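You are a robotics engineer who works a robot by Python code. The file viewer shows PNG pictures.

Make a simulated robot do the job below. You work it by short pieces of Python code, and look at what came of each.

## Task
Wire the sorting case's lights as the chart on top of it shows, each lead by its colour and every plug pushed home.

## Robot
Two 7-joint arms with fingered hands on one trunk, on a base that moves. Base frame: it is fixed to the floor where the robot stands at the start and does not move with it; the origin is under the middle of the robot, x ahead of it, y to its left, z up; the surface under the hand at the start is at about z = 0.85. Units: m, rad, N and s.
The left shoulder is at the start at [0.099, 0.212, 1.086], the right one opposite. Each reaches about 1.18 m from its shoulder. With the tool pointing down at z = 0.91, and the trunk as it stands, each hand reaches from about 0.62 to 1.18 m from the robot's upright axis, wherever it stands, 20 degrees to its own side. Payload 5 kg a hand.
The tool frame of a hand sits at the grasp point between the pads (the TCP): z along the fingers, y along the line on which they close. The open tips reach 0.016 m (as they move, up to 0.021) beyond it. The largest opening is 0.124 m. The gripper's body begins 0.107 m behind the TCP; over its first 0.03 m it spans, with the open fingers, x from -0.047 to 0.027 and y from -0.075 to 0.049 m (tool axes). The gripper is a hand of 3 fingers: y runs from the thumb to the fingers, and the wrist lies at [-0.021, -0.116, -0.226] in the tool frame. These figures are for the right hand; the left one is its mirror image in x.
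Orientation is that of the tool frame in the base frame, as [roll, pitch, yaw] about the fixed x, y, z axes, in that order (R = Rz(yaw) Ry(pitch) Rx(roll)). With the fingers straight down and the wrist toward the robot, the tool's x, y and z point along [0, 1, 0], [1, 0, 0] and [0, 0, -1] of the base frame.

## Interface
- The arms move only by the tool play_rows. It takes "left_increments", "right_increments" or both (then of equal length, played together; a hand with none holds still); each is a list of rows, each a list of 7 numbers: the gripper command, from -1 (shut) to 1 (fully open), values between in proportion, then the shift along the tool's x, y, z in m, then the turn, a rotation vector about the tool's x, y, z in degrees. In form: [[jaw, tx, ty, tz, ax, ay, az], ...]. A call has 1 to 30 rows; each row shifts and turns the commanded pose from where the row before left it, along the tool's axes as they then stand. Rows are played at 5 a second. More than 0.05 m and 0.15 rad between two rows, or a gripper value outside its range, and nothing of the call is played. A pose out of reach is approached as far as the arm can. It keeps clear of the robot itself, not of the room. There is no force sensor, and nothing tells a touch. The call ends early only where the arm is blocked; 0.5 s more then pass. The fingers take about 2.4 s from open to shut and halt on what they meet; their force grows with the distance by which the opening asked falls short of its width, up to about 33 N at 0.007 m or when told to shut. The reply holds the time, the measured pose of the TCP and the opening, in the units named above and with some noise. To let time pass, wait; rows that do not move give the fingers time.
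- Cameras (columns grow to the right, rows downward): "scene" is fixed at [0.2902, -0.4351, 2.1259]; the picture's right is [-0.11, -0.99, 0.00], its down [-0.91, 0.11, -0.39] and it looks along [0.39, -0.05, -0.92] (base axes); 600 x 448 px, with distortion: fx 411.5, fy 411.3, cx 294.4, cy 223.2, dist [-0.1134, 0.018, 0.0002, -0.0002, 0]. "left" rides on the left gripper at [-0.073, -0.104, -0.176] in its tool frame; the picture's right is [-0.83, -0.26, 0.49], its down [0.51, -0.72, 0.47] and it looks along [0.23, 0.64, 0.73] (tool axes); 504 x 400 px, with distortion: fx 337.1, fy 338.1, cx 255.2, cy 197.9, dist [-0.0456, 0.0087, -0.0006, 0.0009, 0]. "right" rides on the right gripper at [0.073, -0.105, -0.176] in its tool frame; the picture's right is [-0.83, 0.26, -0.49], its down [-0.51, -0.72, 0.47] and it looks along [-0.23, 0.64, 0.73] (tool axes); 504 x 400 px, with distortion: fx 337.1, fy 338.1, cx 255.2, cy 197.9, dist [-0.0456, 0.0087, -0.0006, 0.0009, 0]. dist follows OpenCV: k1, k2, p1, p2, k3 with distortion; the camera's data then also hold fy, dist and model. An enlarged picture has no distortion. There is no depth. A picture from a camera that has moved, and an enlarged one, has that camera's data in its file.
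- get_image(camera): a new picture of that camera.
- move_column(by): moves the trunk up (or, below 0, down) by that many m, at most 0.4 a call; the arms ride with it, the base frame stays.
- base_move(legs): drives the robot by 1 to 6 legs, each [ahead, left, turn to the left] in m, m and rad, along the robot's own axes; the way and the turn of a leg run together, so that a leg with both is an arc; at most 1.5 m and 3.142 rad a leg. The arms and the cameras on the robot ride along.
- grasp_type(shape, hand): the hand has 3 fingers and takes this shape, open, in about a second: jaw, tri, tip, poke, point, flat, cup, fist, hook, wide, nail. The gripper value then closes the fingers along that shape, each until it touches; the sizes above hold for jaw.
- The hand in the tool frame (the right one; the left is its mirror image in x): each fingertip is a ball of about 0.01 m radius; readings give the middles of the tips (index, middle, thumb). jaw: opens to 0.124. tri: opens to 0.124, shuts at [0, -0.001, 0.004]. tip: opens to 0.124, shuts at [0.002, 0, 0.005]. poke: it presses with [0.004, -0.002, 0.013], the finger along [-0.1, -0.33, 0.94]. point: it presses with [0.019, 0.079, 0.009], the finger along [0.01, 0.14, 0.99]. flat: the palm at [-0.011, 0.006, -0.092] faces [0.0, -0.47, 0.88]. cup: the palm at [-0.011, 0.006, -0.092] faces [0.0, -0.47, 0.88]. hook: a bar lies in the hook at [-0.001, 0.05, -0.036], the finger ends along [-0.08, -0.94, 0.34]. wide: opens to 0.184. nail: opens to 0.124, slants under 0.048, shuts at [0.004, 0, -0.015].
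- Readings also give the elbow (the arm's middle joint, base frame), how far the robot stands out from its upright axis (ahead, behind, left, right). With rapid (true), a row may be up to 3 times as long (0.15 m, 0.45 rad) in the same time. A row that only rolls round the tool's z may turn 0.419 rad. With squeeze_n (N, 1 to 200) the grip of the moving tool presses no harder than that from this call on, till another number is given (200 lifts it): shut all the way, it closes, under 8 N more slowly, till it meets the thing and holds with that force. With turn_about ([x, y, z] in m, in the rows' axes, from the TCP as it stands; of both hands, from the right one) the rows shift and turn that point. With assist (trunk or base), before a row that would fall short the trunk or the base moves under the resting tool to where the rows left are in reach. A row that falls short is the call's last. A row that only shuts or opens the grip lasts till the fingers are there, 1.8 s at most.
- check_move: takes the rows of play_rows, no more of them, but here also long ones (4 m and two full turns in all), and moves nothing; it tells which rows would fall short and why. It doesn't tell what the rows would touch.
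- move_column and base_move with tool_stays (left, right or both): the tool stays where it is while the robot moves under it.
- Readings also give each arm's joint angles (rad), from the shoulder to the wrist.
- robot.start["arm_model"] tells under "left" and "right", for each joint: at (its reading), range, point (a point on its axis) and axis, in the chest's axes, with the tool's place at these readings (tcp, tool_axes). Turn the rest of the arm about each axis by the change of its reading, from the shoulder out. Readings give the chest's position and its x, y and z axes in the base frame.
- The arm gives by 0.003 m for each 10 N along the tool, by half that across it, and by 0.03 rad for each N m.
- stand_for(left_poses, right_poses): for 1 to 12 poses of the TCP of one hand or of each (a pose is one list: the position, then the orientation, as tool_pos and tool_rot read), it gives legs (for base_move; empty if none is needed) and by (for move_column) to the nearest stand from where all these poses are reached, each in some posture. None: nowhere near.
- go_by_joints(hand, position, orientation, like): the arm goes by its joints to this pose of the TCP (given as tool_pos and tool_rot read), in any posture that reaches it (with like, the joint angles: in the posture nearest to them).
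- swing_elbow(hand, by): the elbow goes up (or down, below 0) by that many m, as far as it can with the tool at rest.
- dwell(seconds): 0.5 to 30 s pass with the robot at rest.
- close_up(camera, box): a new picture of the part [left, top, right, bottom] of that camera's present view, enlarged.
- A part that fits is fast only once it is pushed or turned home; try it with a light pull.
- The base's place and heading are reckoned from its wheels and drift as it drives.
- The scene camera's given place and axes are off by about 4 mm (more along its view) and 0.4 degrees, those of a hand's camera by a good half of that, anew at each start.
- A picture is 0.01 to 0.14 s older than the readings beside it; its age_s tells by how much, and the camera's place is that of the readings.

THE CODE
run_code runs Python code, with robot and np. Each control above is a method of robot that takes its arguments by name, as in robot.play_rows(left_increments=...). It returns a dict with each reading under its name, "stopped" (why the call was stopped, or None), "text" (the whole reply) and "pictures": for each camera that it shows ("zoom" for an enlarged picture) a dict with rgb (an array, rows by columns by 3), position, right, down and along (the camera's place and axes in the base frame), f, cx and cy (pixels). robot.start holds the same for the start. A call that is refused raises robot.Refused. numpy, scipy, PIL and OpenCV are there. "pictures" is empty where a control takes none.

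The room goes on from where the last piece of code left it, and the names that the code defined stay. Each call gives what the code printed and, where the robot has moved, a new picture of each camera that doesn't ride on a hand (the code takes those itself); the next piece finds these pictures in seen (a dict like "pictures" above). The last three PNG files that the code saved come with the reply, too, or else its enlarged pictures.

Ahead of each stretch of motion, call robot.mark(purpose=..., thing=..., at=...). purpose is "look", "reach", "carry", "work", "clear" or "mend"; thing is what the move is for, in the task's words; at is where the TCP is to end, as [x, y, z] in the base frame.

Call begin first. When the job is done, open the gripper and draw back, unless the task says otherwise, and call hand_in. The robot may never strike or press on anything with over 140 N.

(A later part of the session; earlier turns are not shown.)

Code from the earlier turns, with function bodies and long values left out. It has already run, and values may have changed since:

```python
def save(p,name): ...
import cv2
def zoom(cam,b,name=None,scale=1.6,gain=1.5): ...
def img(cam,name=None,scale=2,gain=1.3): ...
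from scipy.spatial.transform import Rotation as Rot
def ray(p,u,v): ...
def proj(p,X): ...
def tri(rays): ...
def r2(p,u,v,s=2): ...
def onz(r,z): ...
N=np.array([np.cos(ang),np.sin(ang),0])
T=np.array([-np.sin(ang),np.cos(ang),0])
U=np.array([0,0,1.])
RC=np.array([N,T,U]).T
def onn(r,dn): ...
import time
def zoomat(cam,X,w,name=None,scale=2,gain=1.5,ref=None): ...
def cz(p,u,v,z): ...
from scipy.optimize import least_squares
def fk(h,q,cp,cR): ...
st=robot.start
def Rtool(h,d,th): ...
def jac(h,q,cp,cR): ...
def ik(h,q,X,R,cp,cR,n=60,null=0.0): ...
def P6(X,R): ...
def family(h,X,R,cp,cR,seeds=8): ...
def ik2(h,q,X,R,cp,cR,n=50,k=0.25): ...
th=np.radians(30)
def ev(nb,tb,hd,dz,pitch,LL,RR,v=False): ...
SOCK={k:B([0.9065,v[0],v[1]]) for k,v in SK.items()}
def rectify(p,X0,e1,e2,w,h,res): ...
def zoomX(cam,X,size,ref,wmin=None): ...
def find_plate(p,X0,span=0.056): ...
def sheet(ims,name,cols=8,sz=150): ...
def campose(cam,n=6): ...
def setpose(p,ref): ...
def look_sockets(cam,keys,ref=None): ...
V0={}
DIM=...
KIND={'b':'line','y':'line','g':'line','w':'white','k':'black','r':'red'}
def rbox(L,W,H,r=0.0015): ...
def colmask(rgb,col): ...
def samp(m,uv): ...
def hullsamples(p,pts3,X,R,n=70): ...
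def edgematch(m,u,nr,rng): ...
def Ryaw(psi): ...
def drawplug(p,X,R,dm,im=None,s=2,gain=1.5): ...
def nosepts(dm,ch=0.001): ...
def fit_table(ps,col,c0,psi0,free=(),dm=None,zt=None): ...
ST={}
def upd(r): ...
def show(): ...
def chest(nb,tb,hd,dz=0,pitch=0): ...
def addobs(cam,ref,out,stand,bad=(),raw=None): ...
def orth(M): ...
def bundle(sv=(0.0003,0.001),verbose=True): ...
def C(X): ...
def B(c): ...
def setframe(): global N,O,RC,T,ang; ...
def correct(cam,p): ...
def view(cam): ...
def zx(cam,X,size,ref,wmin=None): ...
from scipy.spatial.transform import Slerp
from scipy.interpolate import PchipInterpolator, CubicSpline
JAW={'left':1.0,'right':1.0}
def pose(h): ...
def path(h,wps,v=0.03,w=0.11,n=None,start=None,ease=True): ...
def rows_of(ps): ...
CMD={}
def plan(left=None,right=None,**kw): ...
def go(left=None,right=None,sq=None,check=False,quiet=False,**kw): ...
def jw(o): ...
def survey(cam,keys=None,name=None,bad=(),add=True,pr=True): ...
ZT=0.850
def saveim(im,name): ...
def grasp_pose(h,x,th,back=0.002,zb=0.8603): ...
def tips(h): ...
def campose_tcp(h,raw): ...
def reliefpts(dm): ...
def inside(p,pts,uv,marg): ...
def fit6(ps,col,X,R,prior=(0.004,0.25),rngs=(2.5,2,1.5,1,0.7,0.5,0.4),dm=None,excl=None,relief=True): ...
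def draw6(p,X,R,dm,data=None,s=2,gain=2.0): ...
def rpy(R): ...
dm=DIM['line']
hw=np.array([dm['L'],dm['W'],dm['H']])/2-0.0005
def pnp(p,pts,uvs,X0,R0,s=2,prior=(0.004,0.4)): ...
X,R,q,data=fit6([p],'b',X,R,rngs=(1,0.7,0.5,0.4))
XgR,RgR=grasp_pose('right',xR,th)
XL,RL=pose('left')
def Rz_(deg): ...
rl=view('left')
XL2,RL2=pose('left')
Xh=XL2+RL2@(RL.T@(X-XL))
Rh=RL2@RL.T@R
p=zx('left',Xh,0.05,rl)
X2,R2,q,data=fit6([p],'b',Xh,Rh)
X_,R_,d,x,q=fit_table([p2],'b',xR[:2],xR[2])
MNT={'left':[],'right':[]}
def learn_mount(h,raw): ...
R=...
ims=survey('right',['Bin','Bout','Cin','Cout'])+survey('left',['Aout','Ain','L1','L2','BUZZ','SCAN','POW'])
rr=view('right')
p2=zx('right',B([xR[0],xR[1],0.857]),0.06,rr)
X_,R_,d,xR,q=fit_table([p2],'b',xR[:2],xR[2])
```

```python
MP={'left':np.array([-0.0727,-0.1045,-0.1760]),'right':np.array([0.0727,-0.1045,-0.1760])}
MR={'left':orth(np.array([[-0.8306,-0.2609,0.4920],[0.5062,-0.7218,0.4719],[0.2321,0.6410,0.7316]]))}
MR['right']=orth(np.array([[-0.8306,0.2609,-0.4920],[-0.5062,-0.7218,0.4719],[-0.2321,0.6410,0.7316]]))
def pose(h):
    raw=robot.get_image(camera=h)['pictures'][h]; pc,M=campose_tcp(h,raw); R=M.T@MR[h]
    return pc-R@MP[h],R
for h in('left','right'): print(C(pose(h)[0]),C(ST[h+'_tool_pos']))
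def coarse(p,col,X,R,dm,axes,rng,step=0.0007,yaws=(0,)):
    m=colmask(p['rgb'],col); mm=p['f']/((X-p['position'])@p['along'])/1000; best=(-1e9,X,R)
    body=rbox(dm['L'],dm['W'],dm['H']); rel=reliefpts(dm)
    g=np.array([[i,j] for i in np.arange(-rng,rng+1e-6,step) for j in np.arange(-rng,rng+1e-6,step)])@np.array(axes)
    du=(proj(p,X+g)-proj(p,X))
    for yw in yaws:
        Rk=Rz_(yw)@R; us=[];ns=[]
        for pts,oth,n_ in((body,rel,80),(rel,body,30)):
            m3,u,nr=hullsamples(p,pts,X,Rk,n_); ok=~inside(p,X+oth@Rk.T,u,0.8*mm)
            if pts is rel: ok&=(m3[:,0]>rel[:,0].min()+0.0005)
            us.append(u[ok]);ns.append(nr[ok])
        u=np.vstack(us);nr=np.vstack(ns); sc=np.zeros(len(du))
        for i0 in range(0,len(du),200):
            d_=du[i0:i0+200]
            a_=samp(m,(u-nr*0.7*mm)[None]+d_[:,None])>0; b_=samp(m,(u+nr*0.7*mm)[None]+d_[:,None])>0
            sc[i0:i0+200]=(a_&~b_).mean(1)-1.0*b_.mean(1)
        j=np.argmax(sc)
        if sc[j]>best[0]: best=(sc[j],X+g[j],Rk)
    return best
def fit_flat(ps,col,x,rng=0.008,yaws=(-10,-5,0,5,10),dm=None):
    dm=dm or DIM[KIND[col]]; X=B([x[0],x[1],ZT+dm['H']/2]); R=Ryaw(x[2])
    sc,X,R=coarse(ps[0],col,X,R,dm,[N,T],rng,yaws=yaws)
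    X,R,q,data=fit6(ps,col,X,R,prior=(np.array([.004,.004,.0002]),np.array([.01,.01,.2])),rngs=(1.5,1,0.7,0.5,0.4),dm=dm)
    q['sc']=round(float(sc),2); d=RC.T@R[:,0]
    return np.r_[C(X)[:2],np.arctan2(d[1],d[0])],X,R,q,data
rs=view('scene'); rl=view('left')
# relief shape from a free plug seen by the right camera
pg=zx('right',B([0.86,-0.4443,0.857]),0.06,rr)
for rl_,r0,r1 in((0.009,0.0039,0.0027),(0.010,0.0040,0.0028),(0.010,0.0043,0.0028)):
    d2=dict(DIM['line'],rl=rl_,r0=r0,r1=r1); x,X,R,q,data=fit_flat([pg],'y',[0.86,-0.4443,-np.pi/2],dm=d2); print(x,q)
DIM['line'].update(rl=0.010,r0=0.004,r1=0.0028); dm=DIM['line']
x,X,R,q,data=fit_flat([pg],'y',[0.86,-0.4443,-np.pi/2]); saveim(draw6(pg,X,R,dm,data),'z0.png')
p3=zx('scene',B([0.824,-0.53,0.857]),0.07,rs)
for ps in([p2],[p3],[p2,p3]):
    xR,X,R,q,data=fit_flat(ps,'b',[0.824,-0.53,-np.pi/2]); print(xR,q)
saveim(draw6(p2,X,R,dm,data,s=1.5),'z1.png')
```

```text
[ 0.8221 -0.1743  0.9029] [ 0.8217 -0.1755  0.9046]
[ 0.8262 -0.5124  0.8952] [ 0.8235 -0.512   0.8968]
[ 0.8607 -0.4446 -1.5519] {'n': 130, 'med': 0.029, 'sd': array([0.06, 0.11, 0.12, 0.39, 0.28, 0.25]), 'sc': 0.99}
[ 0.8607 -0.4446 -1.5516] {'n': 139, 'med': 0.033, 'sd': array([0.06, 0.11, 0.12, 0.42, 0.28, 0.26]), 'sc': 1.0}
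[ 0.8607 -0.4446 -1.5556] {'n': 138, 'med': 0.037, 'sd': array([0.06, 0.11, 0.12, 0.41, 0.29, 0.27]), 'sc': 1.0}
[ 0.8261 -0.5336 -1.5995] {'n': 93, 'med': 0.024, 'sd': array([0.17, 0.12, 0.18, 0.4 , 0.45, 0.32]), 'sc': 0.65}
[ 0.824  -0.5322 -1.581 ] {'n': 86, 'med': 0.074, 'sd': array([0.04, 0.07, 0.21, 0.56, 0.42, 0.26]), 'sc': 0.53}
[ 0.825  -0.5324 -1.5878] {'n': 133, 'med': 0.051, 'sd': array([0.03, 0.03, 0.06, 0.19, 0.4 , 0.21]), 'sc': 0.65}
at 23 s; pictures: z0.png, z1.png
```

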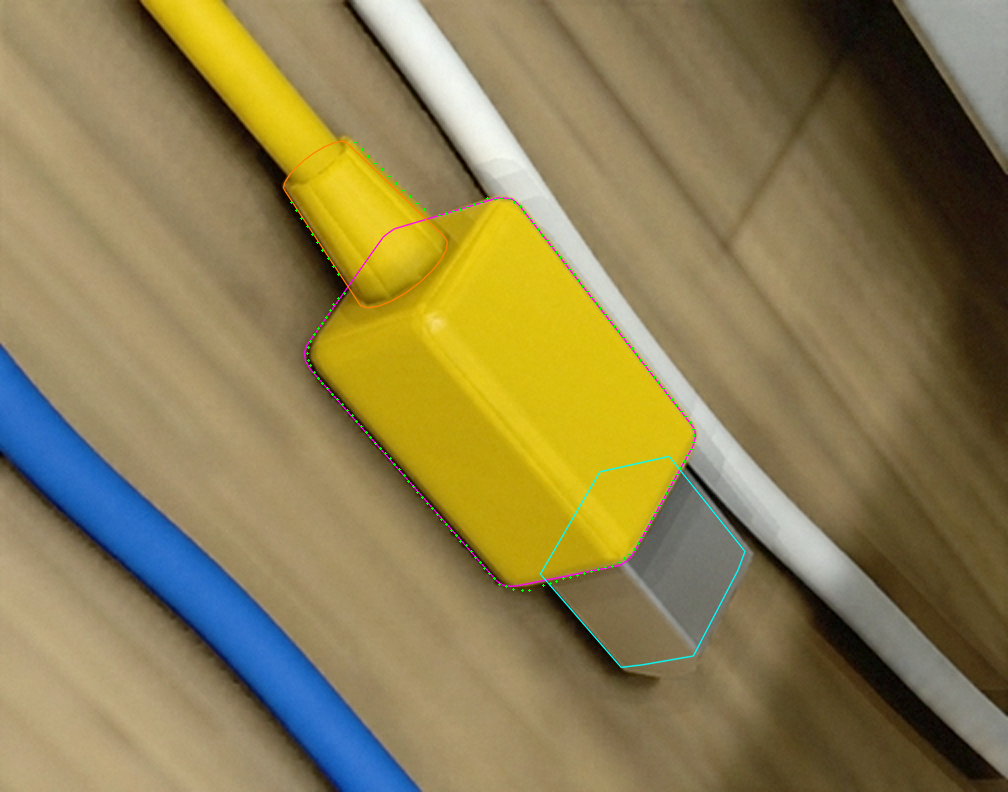

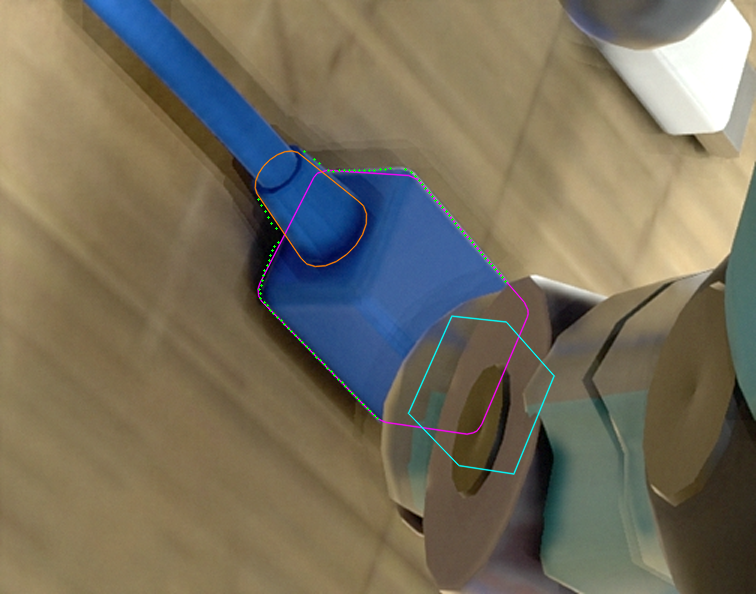

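```python
DIM['line'].update(nl=0.013,rl=0.0098,r0=0.0041,r1=0.0029)
def go(left=None,right=None,sq=None,check=False,quiet=False,cmd=(),settle=0.4,**kw):
    start={h:(CMD[h] if h in cmd else pose(h)) for h,w_ in(('left',left),('right',right)) if w_}
    P,R_=plan(left,right,start=start,**kw); n=len(next(iter(R_.values())))
    if check:
        k=int(np.ceil(n/30)); r=robot.check_move(**{h+'_increments':rows_of([P[h][0]]+P[h][1:][::-1][::k][::-1]) for h in P}); print(n,'rows:',r['text'][:600]); return r
    for i in range(0,n,30):
        a_={h+'_increments':R_[h][i:i+30] for h in R_}
        if sq: a_['squeeze_n']=sq
        r=upd(robot.play_rows(**a_))
        if r['stopped']: print('STOPPED',r['stopped']); break
    time.sleep(settle)
    for h in P:
        JAW[h]=float(P[h][-1][2]); CMD[h]=P[h][-1][:2]; X,R=pose(h)
        if not quiet: print(h[0],n,'rows; err mm',((X-P[h][-1][0])@RC*1e3).round(1),'deg',np.degrees(Rot.from_matrix(R@P[h][-1][1].T).as_rotvec()@RC).round(2),'open',ST[h+'_opening'],'q',np.round(ST[h+'_joint angles'],2),'elb',C(ST[h+'_elbow']).round(2))
    return r
def grip(hs,j=-1,sq=None,n=1):
    a_={h+'_increments':[[j,0,0,0,0,0,0]]*n for h in hs}
    if sq: a_['squeeze_n']=sq
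    r=upd(robot.play_rows(**a_)); time.sleep(0.3)
    for h in hs:
        JAW[h]=j; print(h[0],'open',ST[h+'_opening'],'tips',ST[h+'_fingertips'][0],ST[h+'_fingertips'][2],'dev',((pose(h)[0]-CMD[h][0])@RC*1e3).round(1))
    return r
xR=np.array([0.8252,-0.5326,-1.59])
XgR,RgR=grasp_pose('right',xR,th,zb=0.8622)
go(right=[(XgR+0.012*U+0.003*T,RgR,jw(0.026)),(XgR,RgR,jw(0.026))],v=0.012); print(tips('right'),ST['right_fingertips'])
grip(['right']); print(tips('right'))
def inhand(h,col,guess=None,name=None,other=None,rng=0.004):
    Xt,Rt=pose(h); rf=view(h); dm=DIM[KIND[col]]
    g=guess or HELD[h]; X=Xt+Rt@g[0]; R=Rt@g[1]
    p=zx(h,X,0.05,rf)
    sc,X,R=coarse(p,col,X,R,dm,[p['right'],p['down']],rng,step=0.0004)
    X,R,q,data=fit6([p],col,X,R,prior=(0.002,0.15),rngs=(1.5,1,0.7,0.5,0.4))
    HELD[h]=(Rt.T@(X-Xt),Rt.T@R); print(h[0],'plug',C(X),rpy(R),'in tool',(HELD[h][0]*1e3).round(1),q)
    if name: saveim(draw6(p,X,R,dm,data,s=1.5),name)
    return X,R
HELD={}
Xt,Rt=pose('right'); HELD['right']=(Rt.T@(B([xR[0],xR[1],0.857])-Xt),Rt.T@Ryaw(xR[2]))
inhand('right','b',name='z0.png')
HELD['left']=(RL2.T@(X2-XL2),RL2.T@R2); inhand('left','b',name='z1.png')
```

```text
r 4 rows; err mm [-1.1  1.1  1.7] deg [-0.11 -0.1   0.19] open 0.0262 q [ 0.96  0.52 -0.72  1.44  0.18 -1.19  0.16] elb [ 0.27 -0.51  1.03]
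[[ 0.8479 -0.5286  0.8633]
 [ 0.8208 -0.5101  0.9229]
 [ 0.8008 -0.5281  0.8665]] [[0.0014, 0.023, 0.0049], [-0.0129, -0.0043, -0.0558], [-0.0005, -0.0241, 0.0022]]
r open 0.0057 tips [0.0032, 0.0147, 0.0056] [-0.0019, -0.0148, 0.0028] dev [-1.9  1.2  2. ]
[[ 0.8388 -0.5271  0.8621]
 [ 0.8201 -0.5061  0.9295]
 [ 0.8092 -0.5297  0.867 ]]
r plug [ 0.8225 -0.5269  0.861 ] [ -0.6  -2.9 -90.3] in tool [ 3.8 -1.6  6.5] {'n': 22, 'med': 0.124, 'sd': array([0.41, 0.28, 0.32, 0.89, 0.62, 0.43])}
l plug [ 0.8277 -0.1675  0.8902] [ 3.6  0.3 72.7] in tool [ 0.5  4.1 14.6] {'n': 60, 'med': 0.026, 'sd': array([0.3 , 0.22, 0.25, 0.42, 0.47, 0.37])}
at 26 s; pictures: scene, z0.png, z1.png
```

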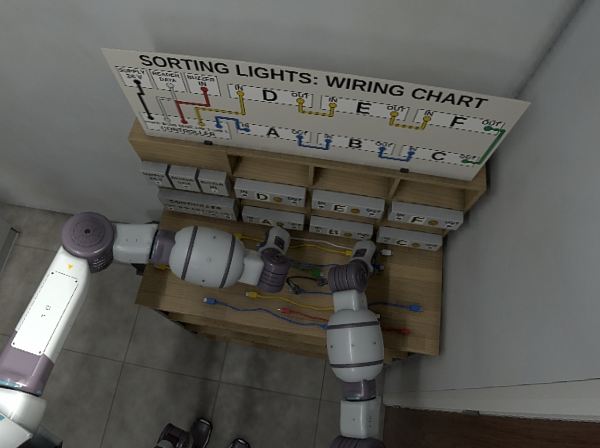

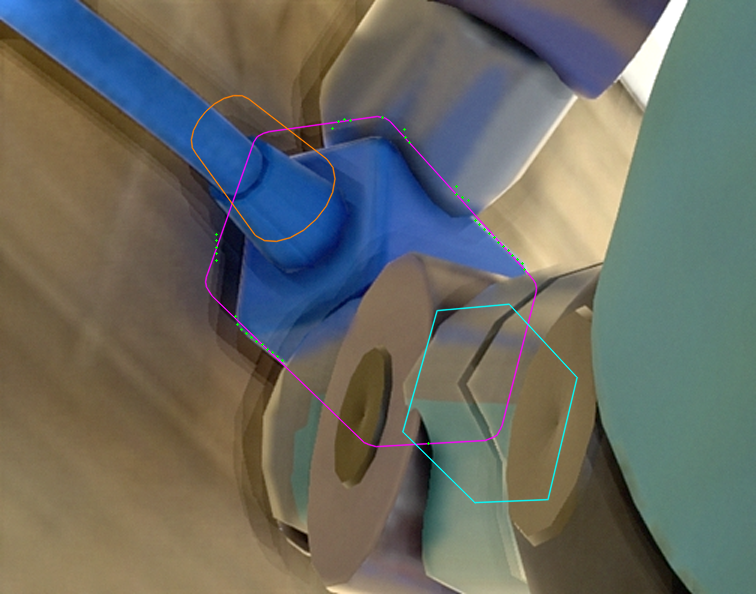

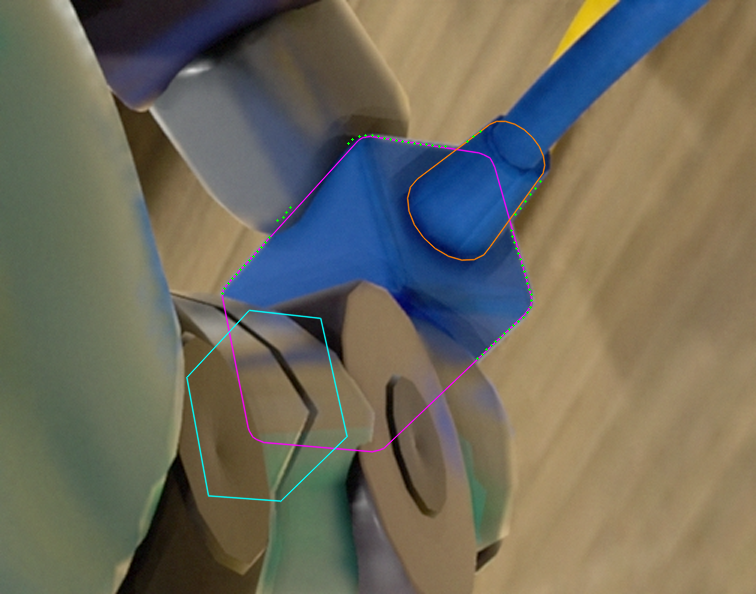

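```python
def multifit(ps,col,X,R,rolls=(-16,-8,0,8,16),pitches=(-8,0,8),yaws=(0,),rng=0.004,prior=(0.002,0.15),top=4,dm=None):
    dm=dm or DIM[KIND[col]]; c=[]; p=ps[0]
    for a_ in rolls:
        for b_ in pitches:
            for y_ in yaws:
                c.append(coarse(p,col,X,R@Rot.from_euler('xyz',[a_,b_,y_],degrees=True).as_matrix(),dm,[p['right'],p['down']],rng,step=0.0005))
    c.sort(key=lambda t:-t[0]); out=[]
    for sc,X1,R1 in c[:top]:
        try: out.append(fit6(ps,col,X1,R1,prior=prior,rngs=(1.0,0.7,0.5,0.4,0.3),dm=dm))
        except Exception as e: pass
    out.sort(key=lambda t:-t[2]['n']); return out[0]
rr=view('right'); Xt,Rt=pose('right'); print(((Xt-CMD['right'][0])@RC*1e3).round(1))
p=zx('right',B([0.825,-0.5326,0.858]),0.05,rr)
t0=time.time(); X,R,q,data=multifit([p],'b',B([0.825,-0.5326,0.858]),Ryaw(-1.59)); print(C(X),rpy(R),q,time.time()-t0)
print([R.T@(B(c_)-X)*1e3 for c_ in tips('right')[[0,2]]])
saveim(draw6(p,X,R,dm,data),'z0.png')
```

```text
[-1.9  1.2  2. ]
[ 0.8264 -0.533   0.8561] [-13.1  -7.5 -88.4] {'n': 34, 'med': 0.03, 'sd': array([0.46, 0.51, 0.39, 0.74, 0.43, 0.35])} 1.334167718887329
[array([-4.6746, 10.7084,  9.3158]), array([ -2.2804, -19.1853,   7.1405])]
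at 26 s; pictures: z0.png
```

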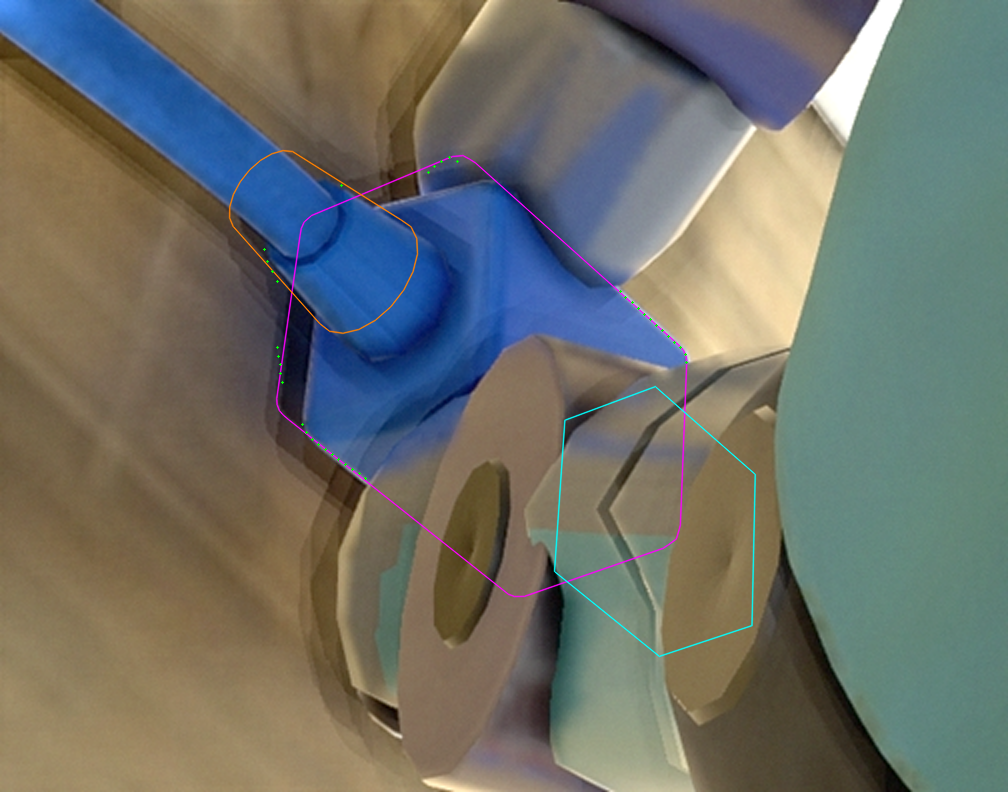

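```python
def feat(rgb,col):
    f=cv2.GaussianBlur(np.asarray(rgb).astype(np.float32),(0,0),0.8); R_,G_,B_=f[...,0],f[...,1],f[...,2]; s=R_+G_+B_
    if col=='b': return (B_-R_)/(s+40),0.20
    if col=='g': return (G_-(R_+B_)/2)/(s+40),0.14
    if col=='r': return (R_-G_)/(s+40),0.25
    if col=='y': return (G_-B_)/(s+40),0.225
    if col=='k': return (150-s)/300,0.25
    if col=='w': return 0.3-(R_-B_)/(s+10)-np.clip(150-s,0,None)/500,0.24
THR={}
class Mask(np.ndarray): pass
def colmask(rgb,col):
    f,t_=feat(rgb,col); m=np.clip((f-THR.get(col,t_))/0.1,-1,1).astype(np.float32).view(Mask)
    m.rgb=cv2.GaussianBlur(np.asarray(rgb).astype(np.float32),(0,0),0.8); return m
def samp(m,uv):
    uv=np.asarray(uv,np.float32); sh=uv.shape[:-1]; uv=uv.reshape(1,-1,2)
    if uv.shape[1]>30000: return np.concatenate([samp(m,uv[0,i:i+30000]) for i in range(0,uv.shape[1],30000)]).reshape(sh+m.shape[2:])
    return cv2.remap(np.asarray(m),uv[...,0],uv[...,1],cv2.INTER_LINEAR,borderMode=cv2.BORDER_REPLICATE).reshape(sh+m.shape[2:])
def edgematch(m,u,nr,rng):
    s=np.arange(-rng-3,rng+3.1,0.5); uv=u[:,None]+nr[:,None]*s[None,:,None]; pr=samp(m,uv)
    gr=np.linalg.norm(np.gradient(samp(m.rgb,uv),axis=1),axis=2); tgt=np.full(len(u),np.nan)
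    for i in range(len(u)):
        c=np.where((pr[i,:-1]>0)&(pr[i,1:]<=0))[0]; c=c[(c>=6)&(c<len(s)-7)]
        if len(c):
            j=c[np.argmin(np.abs(s[c]))]; j=j-5+np.argmax(gr[i,j-5:j+6]); g=gr[i]; den=g[j-1]-2*g[j]+g[j+1]
            tgt[i]=s[j]+(np.clip(0.25*(g[j-1]-g[j+1])/den,-.5,.5) if den<0 else 0)
    return tgt
X,R,q,data=multifit([p],'b',B([0.825,-0.5326,0.858]),Ryaw(-1.59)); print(C(X),rpy(R),q)
print([R.T@(B(c_)-X)*1e3 for c_ in tips('right')[[0,2]]])
saveim(draw6(p,X,R,dm,data,s=1.5),'z0.png')
```

```text
[ 0.8263 -0.5352  0.8565] [-12.7  -5.8 -87.4] {'n': 58, 'med': 0.033, 'sd': array([0.42, 0.48, 0.47, 0.61, 0.81, 0.85])}
[array([-6.8806, 11.0883,  9.01  ]), array([ -5.1255, -18.8727,   7.1772])]
at 26 s; pictures: z0.png
```

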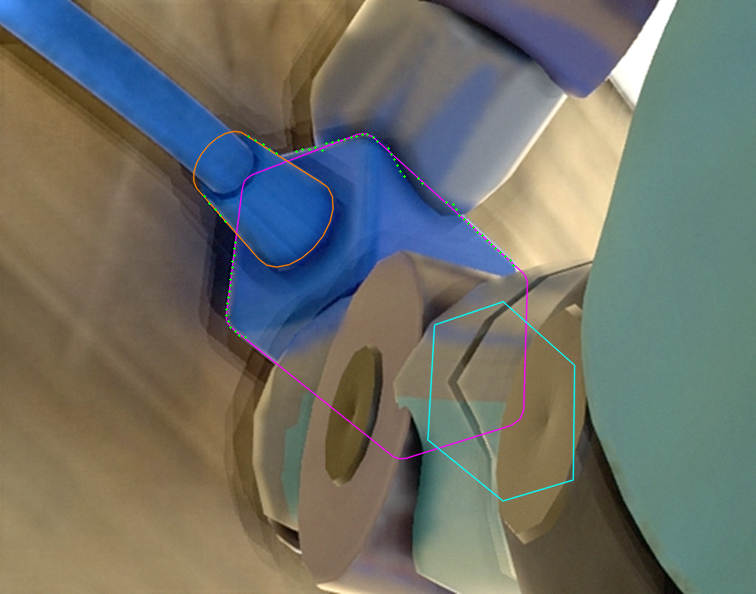

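```python
def fit6(ps,col,X,R,prior=(0.004,0.25),rngs=(2.5,2,1.5,1,0.7,0.5,0.4),dm=None,excl=None,relief=True,mid=None,extra=None):
    dm=dm or DIM[KIND[col]]; X0,R0=X.copy(),R.copy(); ms=[colmask(p['rgb'],col) for p in ps]
    body=rbox(dm['L'],dm['W'],dm['H']); rel=reliefpts(dm); x=np.zeros(6)
    un=lambda x:(X0+R0@x[:3],R0@Rot.from_rotvec(x[3:]).as_matrix())
    for rg in rngs:
        X,R=un(x); data=[]
        for i,(p,m) in enumerate(zip(ps,ms)):
            mm=p['f']/((X-p['position'])@p['along'])/1000
            for pts,oth,n_ in ((body,rel,160),(rel,body,50))[:2 if relief else 1]:
                m3,u,nr=hullsamples(p,pts,X,R,n_); tg=edgematch(m,u,nr,rg*mm+1)
                ok=~np.isnan(tg)&~inside(p,X+oth@R.T,u,0.5*mm)
                if pts is rel: ok&=(m3[:,0]>rel[:,0].min()+0.0005)
                if excl and excl[i] is not None: ok&=~excl[i](u)
                if ok.any(): data.append((p,m3[ok],u[ok]+nr[ok]*tg[ok,None],nr[ok],mm))
        sg=max(0.06,rg*0.15)
        def res(x):
            X,R=un(x); r_=np.concatenate([((proj(p,X+m3@R.T)-tu)*nr).sum(1)/mm/sg for p,m3,tu,nr,mm in data])
            r_=np.sign(r_)*np.sqrt(np.log1p(r_**2))
            e=[r_,x[:3]/prior[0],x[3:]/prior[1]]
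            if mid is not None: e.append([(mid[0]-X)@R[:,1]/mid[1]])
            if extra: e.append(extra(X,R))
            return np.concatenate(e)
        so=least_squares(res,x,x_scale=[.001]*3+[.05]*3); x=so.x
    X,R=un(x); sd=np.sqrt(np.diag(np.linalg.inv(so.jac.T@so.jac)))
    return X,R,dict(n=int((np.abs(so.fun)<1.25).sum()),med=round(float(np.median(np.abs(so.fun))*sg),3),sd=np.r_[sd[:3]*1e3,np.degrees(sd[3:])].round(2)),data
def multifit(ps,col,X,R,rolls=(-16,-8,0,8,16),pitches=(-8,0,8),yaws=(0,),rng=0.004,prior=(0.003,0.15),top=4,dm=None,**kw):
    dm=dm or DIM[KIND[col]]; c=[]; p=ps[0]
    for a_ in rolls:
        for b_ in pitches:
            for y_ in yaws:
                c.append(coarse(p,col,X,R@Rot.from_euler('xyz',[a_,b_,y_],degrees=True).as_matrix(),dm,[p['right'],p['down']],rng,step=0.0005))
    c.sort(key=lambda t:-t[0]); out=[]
    for sc,X1,R1 in c[:top]:
        try: out.append(fit6(ps,col,X1,R1,prior=prior,rngs=(1.0,0.7,0.5,0.4,0.3),dm=dm,**kw))
        except Exception as e: print(e)
    out.sort(key=lambda t:-t[2]['n']); return out[0]
def inhand(h,col,name=None,wide=False,s=1.2):
    Xt,Rt=pose(h); rf=view(h); dm=DIM[KIND[col]]
    g=HELD[h]; X=Xt+Rt@g[0]; R=Rt@g[1]; ft=np.array(ST[h+'_fingertips']); tp=Xt+ft[[0,2]]@Rt.T
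    p=zx(h,X,0.05,rf)
    kw=dict(rolls=(-16,-8,0,8,16),pitches=(-16,-8,0,8,16)) if wide else dict(rolls=(-6,0,6),pitches=(-6,0,6))
    X,R,q,data=multifit([p],col,X,R,mid=(tp.mean(0),0.00015),**kw)
    HELD[h]=(Rt.T@(X-Xt),Rt.T@R); print(h[0],'plug',C(X),rpy(R),'tips in plug',((tp-X)@R*1e3).round(1).tolist(),q)
    im=draw6(p,X,R,dm,data,s=s)
    if name: saveim(im,name)
    return X,R,p,im
def plan(left=None,right=None,start=None,v=0.03,w=0.11,n=None,ease=True):
    W={h:w_ for h,w_ in(('left',left),('right',right)) if w_}; K={}
    for h,wps in W.items():
        X0,R0=start[h]; Xs=[X0]+[np.array(p[0],float) for p in wps]; Rs=[R0]+[p[1] for p in wps]; Js=[JAW[h]]
        for p in wps: Js.append(Js[-1] if len(p)<3 or p[2] is None else p[2])
        vs=[p[3] if len(p)>3 else v for p in wps]
        seg=np.array([max(np.linalg.norm(Xs[i+1]-Xs[i])/vs[i],Rot.from_matrix(Rs[i].T@Rs[i+1]).magnitude()/w,abs(Js[i+1]-Js[i])/0.17,0.3) for i in range(len(wps))])
        K[h]=[Xs,Rs,Js,seg]
    if len(K)==2 and len(K['left'][3])==len(K['right'][3]): K['left'][3]=K['right'][3]=np.maximum(K['left'][3],K['right'][3])
    tot=max(k[3].sum() for k in K.values()); n=max(n or 1,int(np.ceil(tot*(1.2 if ease and tot>2 else 1))))
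    while True:
        u=np.arange(1,n+1)/n
        if ease and n>2:
            a_=min(0.25,2.5/n); vm=1/(1-a_); u=np.where(u<a_,vm*u*u/(2*a_),np.where(u>1-a_,1-vm*(1-u)**2/(2*a_),vm*(u-a_/2)))
        P={}
        for h,(Xs,Rs,Js,seg) in K.items():
            s=np.r_[0,np.cumsum(seg)]; uu=np.clip(u*s[-1],0,s[-1])
            pp=PchipInterpolator(s,np.array([C(x) for x in Xs]))(uu)
            P[h]=[(Xs[0],Rs[0],Js[0])]+list(zip([B(c) for c in pp],Slerp(s,Rot.from_matrix(Rs))(uu).as_matrix(),np.interp(uu,s,Js)))
        R_={h:rows_of(P[h]) for h in P}
        if all(np.linalg.norm(r[1:4])<0.0495 and np.linalg.norm(r[4:])<8.5 for h in R_ for r in R_[h]): return P,R_
        n+=1
def tcp_for(h,c,yaw=0,pitch=0,roll=0):
    Rp_=RC@Rot.from_euler('xyz',[roll,pitch,yaw],degrees=True).as_matrix(); Rt=Rp_@HELD[h][1].T
    return B(c)-Rt@HELD[h][0],Rt
HELD['right']=(Rt.T@(B([0.8235,-0.531,0.860])-Xt),Rt.T@R)
_=inhand('right','b'); _=inhand('left','b')
FACE=0.9065
def sc_(k): return C(SOCK[k])
def pre(k,col,gap): d=DIM[KIND[col]]; return sc_(k)-[d['L']/2+d['nl']+gap,0,0]
WL=[tcp_for('left',[0.82,-0.175,0.92],65),tcp_for('left',[0.80,-0.15,0.99],45),tcp_for('left',[0.82,-0.05,0.985],5),tcp_for('left',pre('L1','b',0.014))]
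WR=[tcp_for('right',[0.822,-0.52,0.90],-85,0,-8),tcp_for('right',[0.81,-0.42,0.99],-55),tcp_for('right',[0.81,-0.25,1.01],-8),tcp_for('right',[0.84,-0.19,0.975],0)]
robot.mark(purpose='carry',thing='blue lead to LINE 1 and A IN',at=WL[-1][0].tolist())
go(left=WL,right=WR,check=True)
```

```text
r plug [ 0.823  -0.531   0.8602] [-13.8  -5.1 -87.8] tips in plug [[-3.1, 14.9, 5.9], [-1.2, -15.0, 3.5]] {'n': 50, 'med': 0.034, 'sd': array([0.17, 0.14, 0.15, 0.46, 0.73, 0.75])}
l plug [ 0.8242 -0.1702  0.8933] [ 4.   2.2 71.8] tips in plug [[-2.4, -15.6, 3.9], [-5.0, 15.7, 4.7]] {'n': 51, 'med': 0.045, 'sd': array([0.2 , 0.14, 0.18, 0.42, 0.36, 0.32])}
21 rows: every row is in reach
left fingertips at the last pose, as now bent (base frame): [[0.819, -0.278, 0.901], [0.797, -0.248, 0.973], [0.825, -0.247, 0.902]]
right fingertips at the last pose, as now bent (base frame): [[0.762, -0.392, 0.977], [0.737, -0.421, 1.041], [0.756, -0.421, 0.975]]
at 26 s; pictures: scene, 232_zoom.png, 235_zoom.png
```

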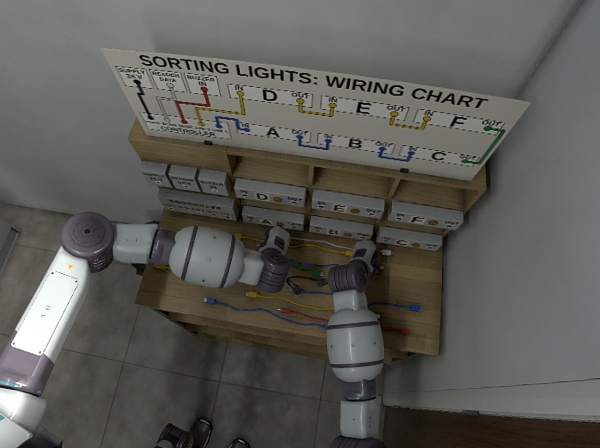

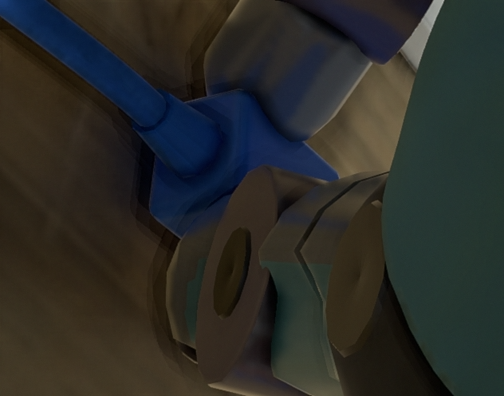

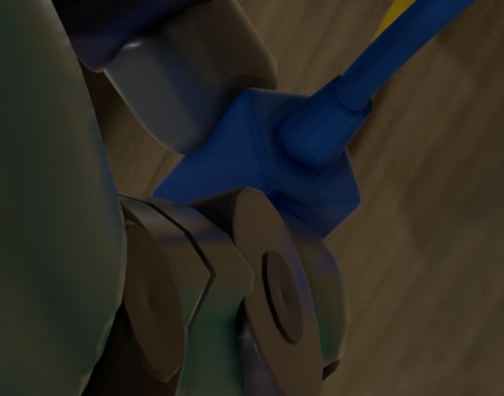

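```python
go(left=WL,right=WR)
XL,RL,pL,imL=inhand('left','b',wide=True); XR,RR,pR,imR=inhand('right','b',wide=True)
saveim(np.hstack([imL,imR]),'z0.png')
rl=view('left'); rr=view('right'); rs=view('scene')
saveim(np.hstack([np.clip(rl['rgb']*1.6,0,255).astype(np.uint8),np.clip(rr['rgb']*1.6,0,255).astype(np.uint8)]),'z1.png')
p2=zx('right',XL+0.012*N,0.07,rr); p3=zx('scene',XL+0.012*N,0.07,rs)
a_=draw6(p2,XL,RL,dm,s=1.3); b_=draw6(p3,XL,RL,dm,s=1.3*396/447)
saveim(np.hstack([a_[:514],b_[:514]]),'z2.png')
```

```text
l 21 rows; err mm [1.9 0.2 0.4] deg [0.13 0.09 0.09] open 0.0098 q [ 1.87  0.87 -2.15  1.77  0.58 -0.26  0.3 ] elb [0.59 0.43 1.33]
r 21 rows; err mm [ 3.1 -0.5 -2.7] deg [ 0.05 -0.18 -0.16] open 0.0084 q [ 1.16  0.46 -0.86  1.45  1.56 -1.06 -1.3 ] elb [ 0.35 -0.5   1.08]
l plug [ 0.8684 -0.0331  0.8966] [ 0.6 -2.1  2.6] tips in plug [[-2.3, -15.2, 3.6], [-4.1, 15.3, 4.4]] {'n': 51, 'med': 0.035, 'sd': array([0.21, 0.12, 0.16, 0.39, 0.62, 0.51])}
r plug [ 0.841  -0.1911  0.971 ] [ 3.9  2.2 -6.4] tips in plug [[-3.3, 15.0, 6.0], [0.3, -15.1, 4.5]] {'n': 50, 'med': 0.035, 'sd': array([0.2 , 0.12, 0.14, 0.44, 0.92, 0.89])}
at 30 s; pictures: scene, z0.png, z1.png, z2.png
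```

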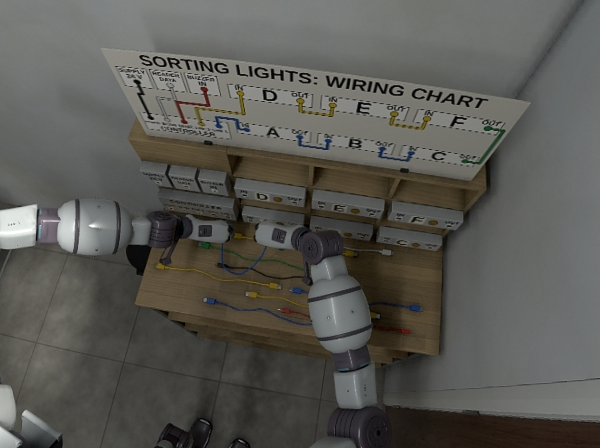

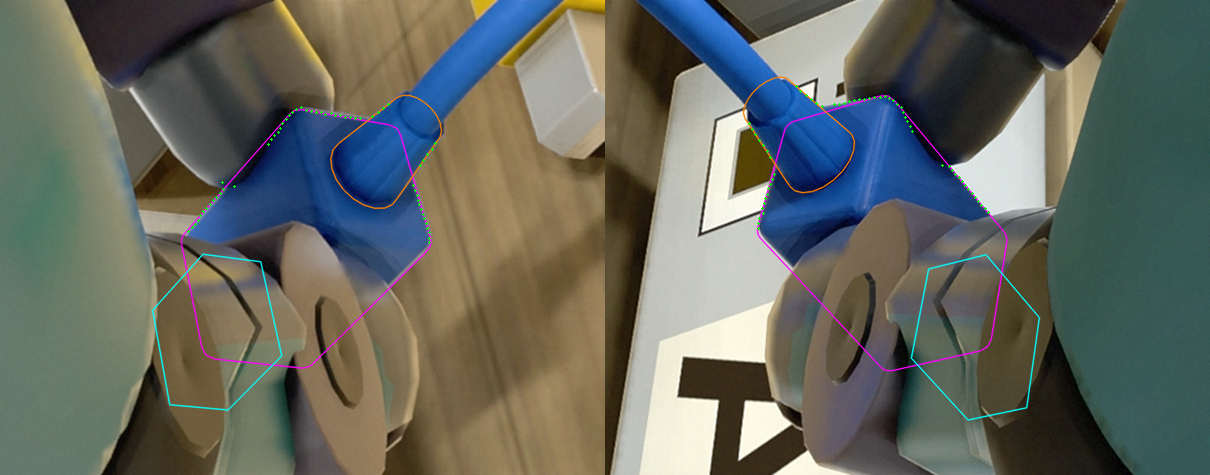

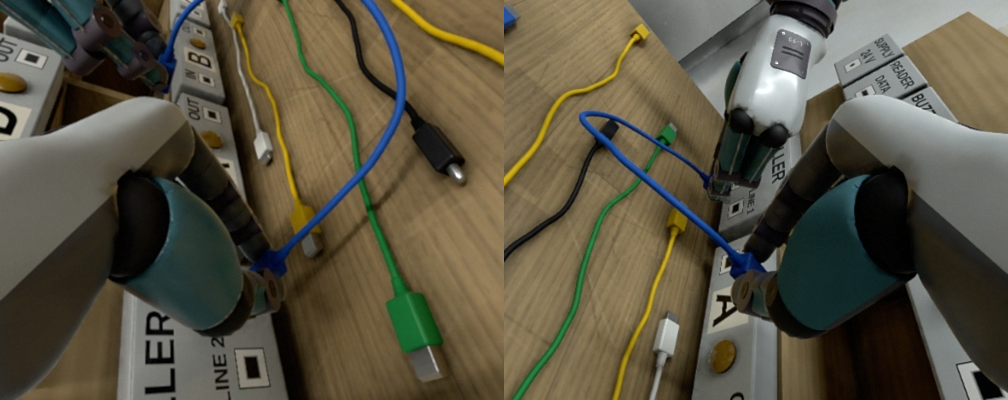

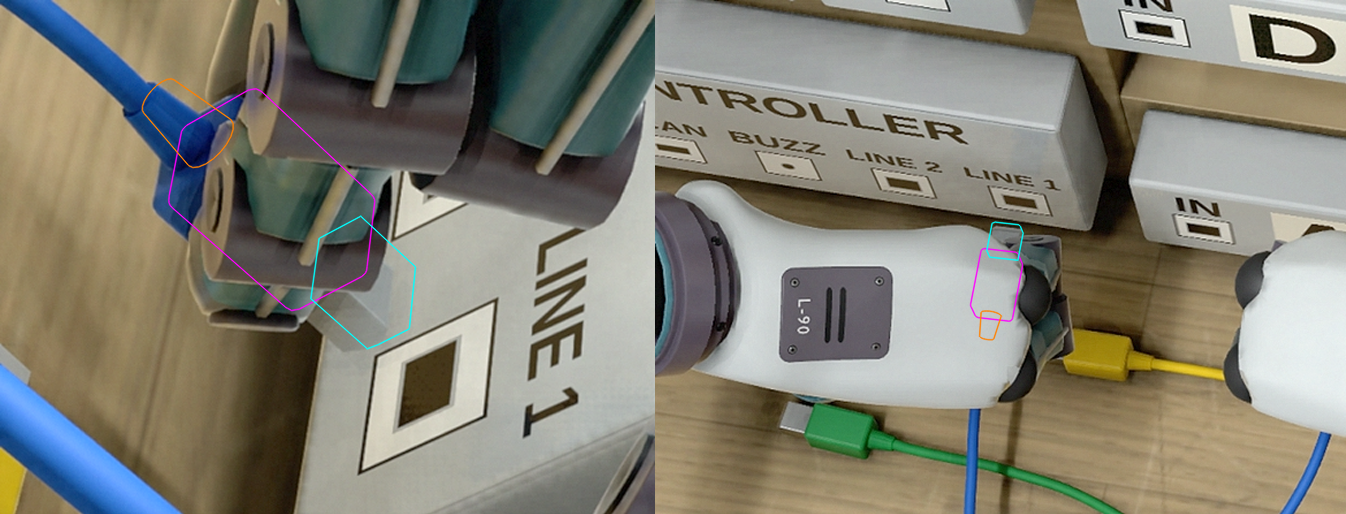

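```python
ims=survey('right',['L1','Aout','Bin','SUP','READ','BZR','Din','Dout','POW','SCAN'])+survey('left',['L2','BUZZ','Aout','Bin','Bout','Dout'])
sheet(ims,'z0.png'); bundle()
rl=view('left'); rr=view('right'); rs=view('scene')
XL,RL,pL,imL=inhand('left','b')
p2=zx('right',XL+0.012*N,0.06,rr)
X,R,q,data=fit6([pL,p2],'b',XL,RL,prior=(0.003,0.1),rngs=(2.5,2,1.5,1,0.7,0.5,0.4,0.3)); print(C(X),rpy(R),q)
saveim(draw6(p2,X,R,dm,data,gain=1.6),'z1.png'); saveim(draw6(pL,X,R,dm,data,s=1.3),'z2.png')
```

```text
right L1 [-0.3  -1.41] [22.7 20.8] 17.4
   right SUP [-0.77 -2.08] [22.5 20.8] 13.1
   right READ [-2.61 -1.89] [27.2 20.8] 0.2
   right BZR [17.18 14.67] [19.9 19.7] -0.1
   right Din [-7.01 15.99] [27.3 21.8] 0.0
   right Dout [ 2.36 -1.83] [19.1 19.7] 1.5
   right POW [13.05 13.54] [20.7 18.1] -0.1
   right SCAN [-10.38 -16.25] [22.1 16.5] 0.1
   left L2 [-0.02  1.18] [22.7 20.8] 15.4
   left Aout [1.6  1.69] [22.7 20.7] 11.9
   left Bin [2.03 1.85] [22.5 20.7] 9.3
   left Bout [3.26 2.16] [22.4 20.7] 5.3
   left Dout [1.74 0.58] [22.7 20.8] 13.3
rms 0.35 n 70 zz [0.896  1.0761] +- 0.61
S [-1.6031 -3.2783 13.8345] +- [0.48 0.92 1.17]
cams [[ 2.99 -2.67  2.71 -1.87 -1.57 -1.4 ]
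 [-2.21 -0.05  0.31 -0.05 -3.02  0.35]
 [-1.16  0.75  1.29  2.47  3.88 -1.31]]
sd [0.51 0.37 0.46 0.84 0.73 0.9  0.62 0.51 0.55 1.11 0.88 0.96]
views rms [0.15 0.15 0.26 0.52 0.76 0.59]
l plug [ 0.8667 -0.0323  0.8969] [ 1.6 -1.3  2.2] tips in plug [[-1.1, -15.2, 3.5], [-3.2, 15.3, 3.8]] {'n': 50, 'med': 0.047, 'sd': array([0.2 , 0.15, 0.15, 0.44, 0.63, 0.61])}
[ 0.8676 -0.0336  0.8959] [ 8.4 -3.7  3.8] {'n': 67, 'med': 0.053, 'sd': array([0.03, 0.03, 0.03, 0.33, 0.12, 0.15])}
at 30 s; pictures: z0.png, z1.png, z2.png
```

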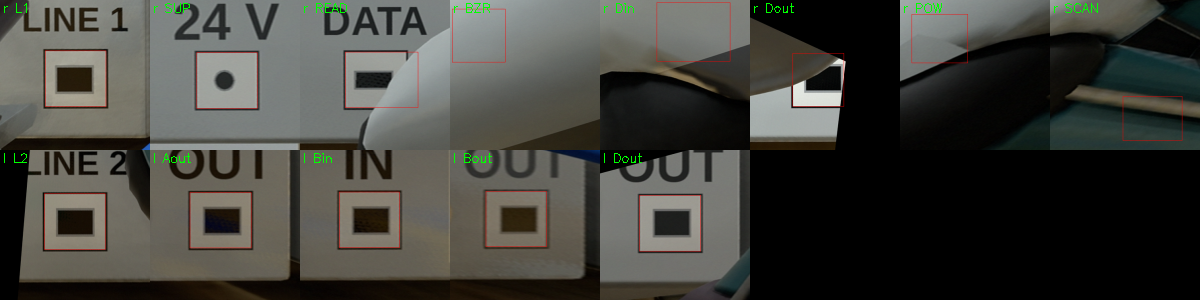

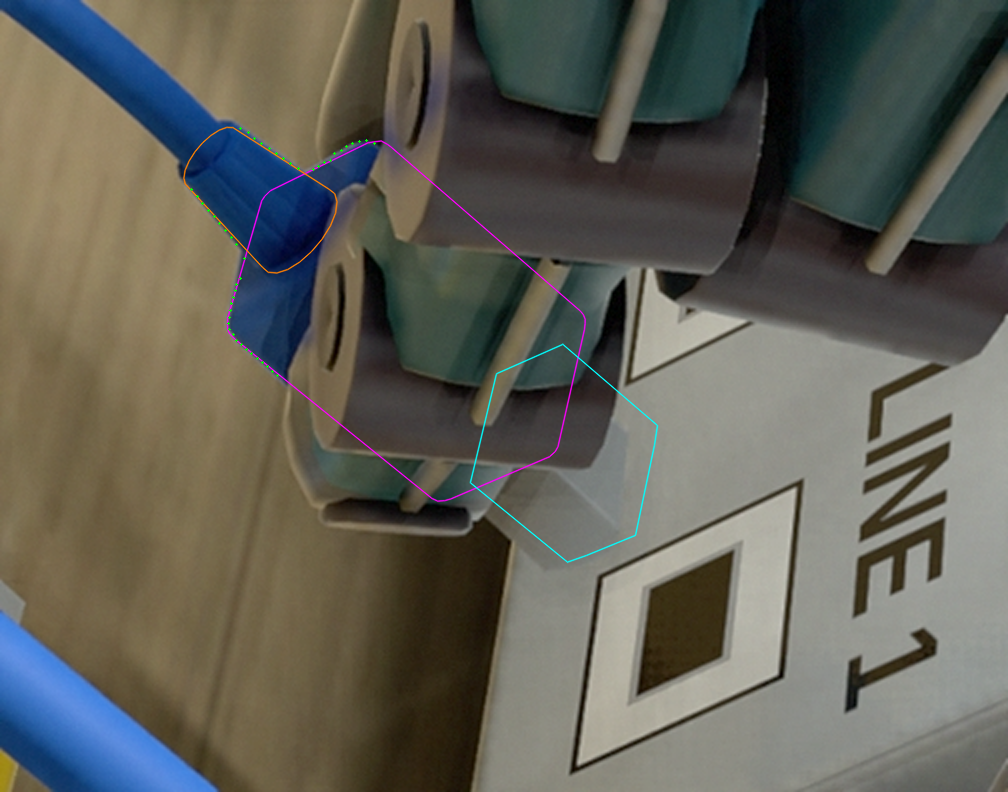

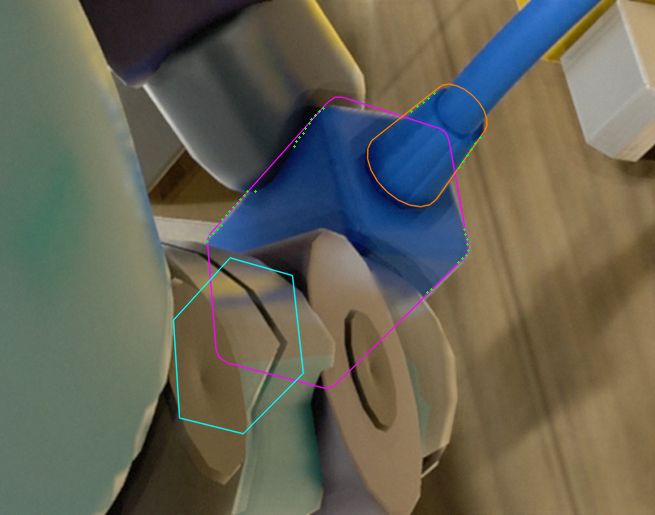

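```python
for i in range(3):
    q_=robot.get_image(camera='left')['pictures']['left']; print(q_['position'],q_['along']); time.sleep(0.3)
rl=view('left')
pg=zx('left',B([0.8104,0.0266+0.002,0.857]),0.055,rl)
x,X,R,q,data=fit_flat([pg],'g',[0.8104,0.0266,np.radians(87)]); print(x,q); Xg_,Rg_=X,R
saveim(draw6(pg,X,R,dm,data),'z0.png')
for k in('black','white','red'): DIM[k].update(rl=0.0098,r0=0.0041,r1=0.0029)
pk=zx('left',B([0.751,-0.042,0.856]),0.055,rl)
x,X,R,q,data=fit_flat([pk],'k',[0.751,-0.042,np.radians(90)]); print(x,q); Xk_,Rk_=X,R
saveim(draw6(pk,X,R,DIM['black'],data),'z1.png')
```

```text
[ 0.6952 -0.1193  1.0105] [ 0.4327 -0.7753 -0.4601]
[ 0.6952 -0.1193  1.0105] [ 0.4327 -0.7753 -0.4601]
[ 0.6952 -0.1193  1.0105] [ 0.4327 -0.7753 -0.4601]
[0.8095 0.0249 1.4994] {'n': 98, 'med': 0.032, 'sd': array([0.04, 0.09, 0.11, 0.41, 0.35, 0.26]), 'sc': 0.86}
[ 0.7516 -0.0426  1.5606] {'n': 106, 'med': 0.027, 'sd': array([0.15, 0.06, 0.18, 0.18, 0.31, 0.1 ]), 'sc': 0.49}
at 30 s; pictures: z0.png, z1.png
```

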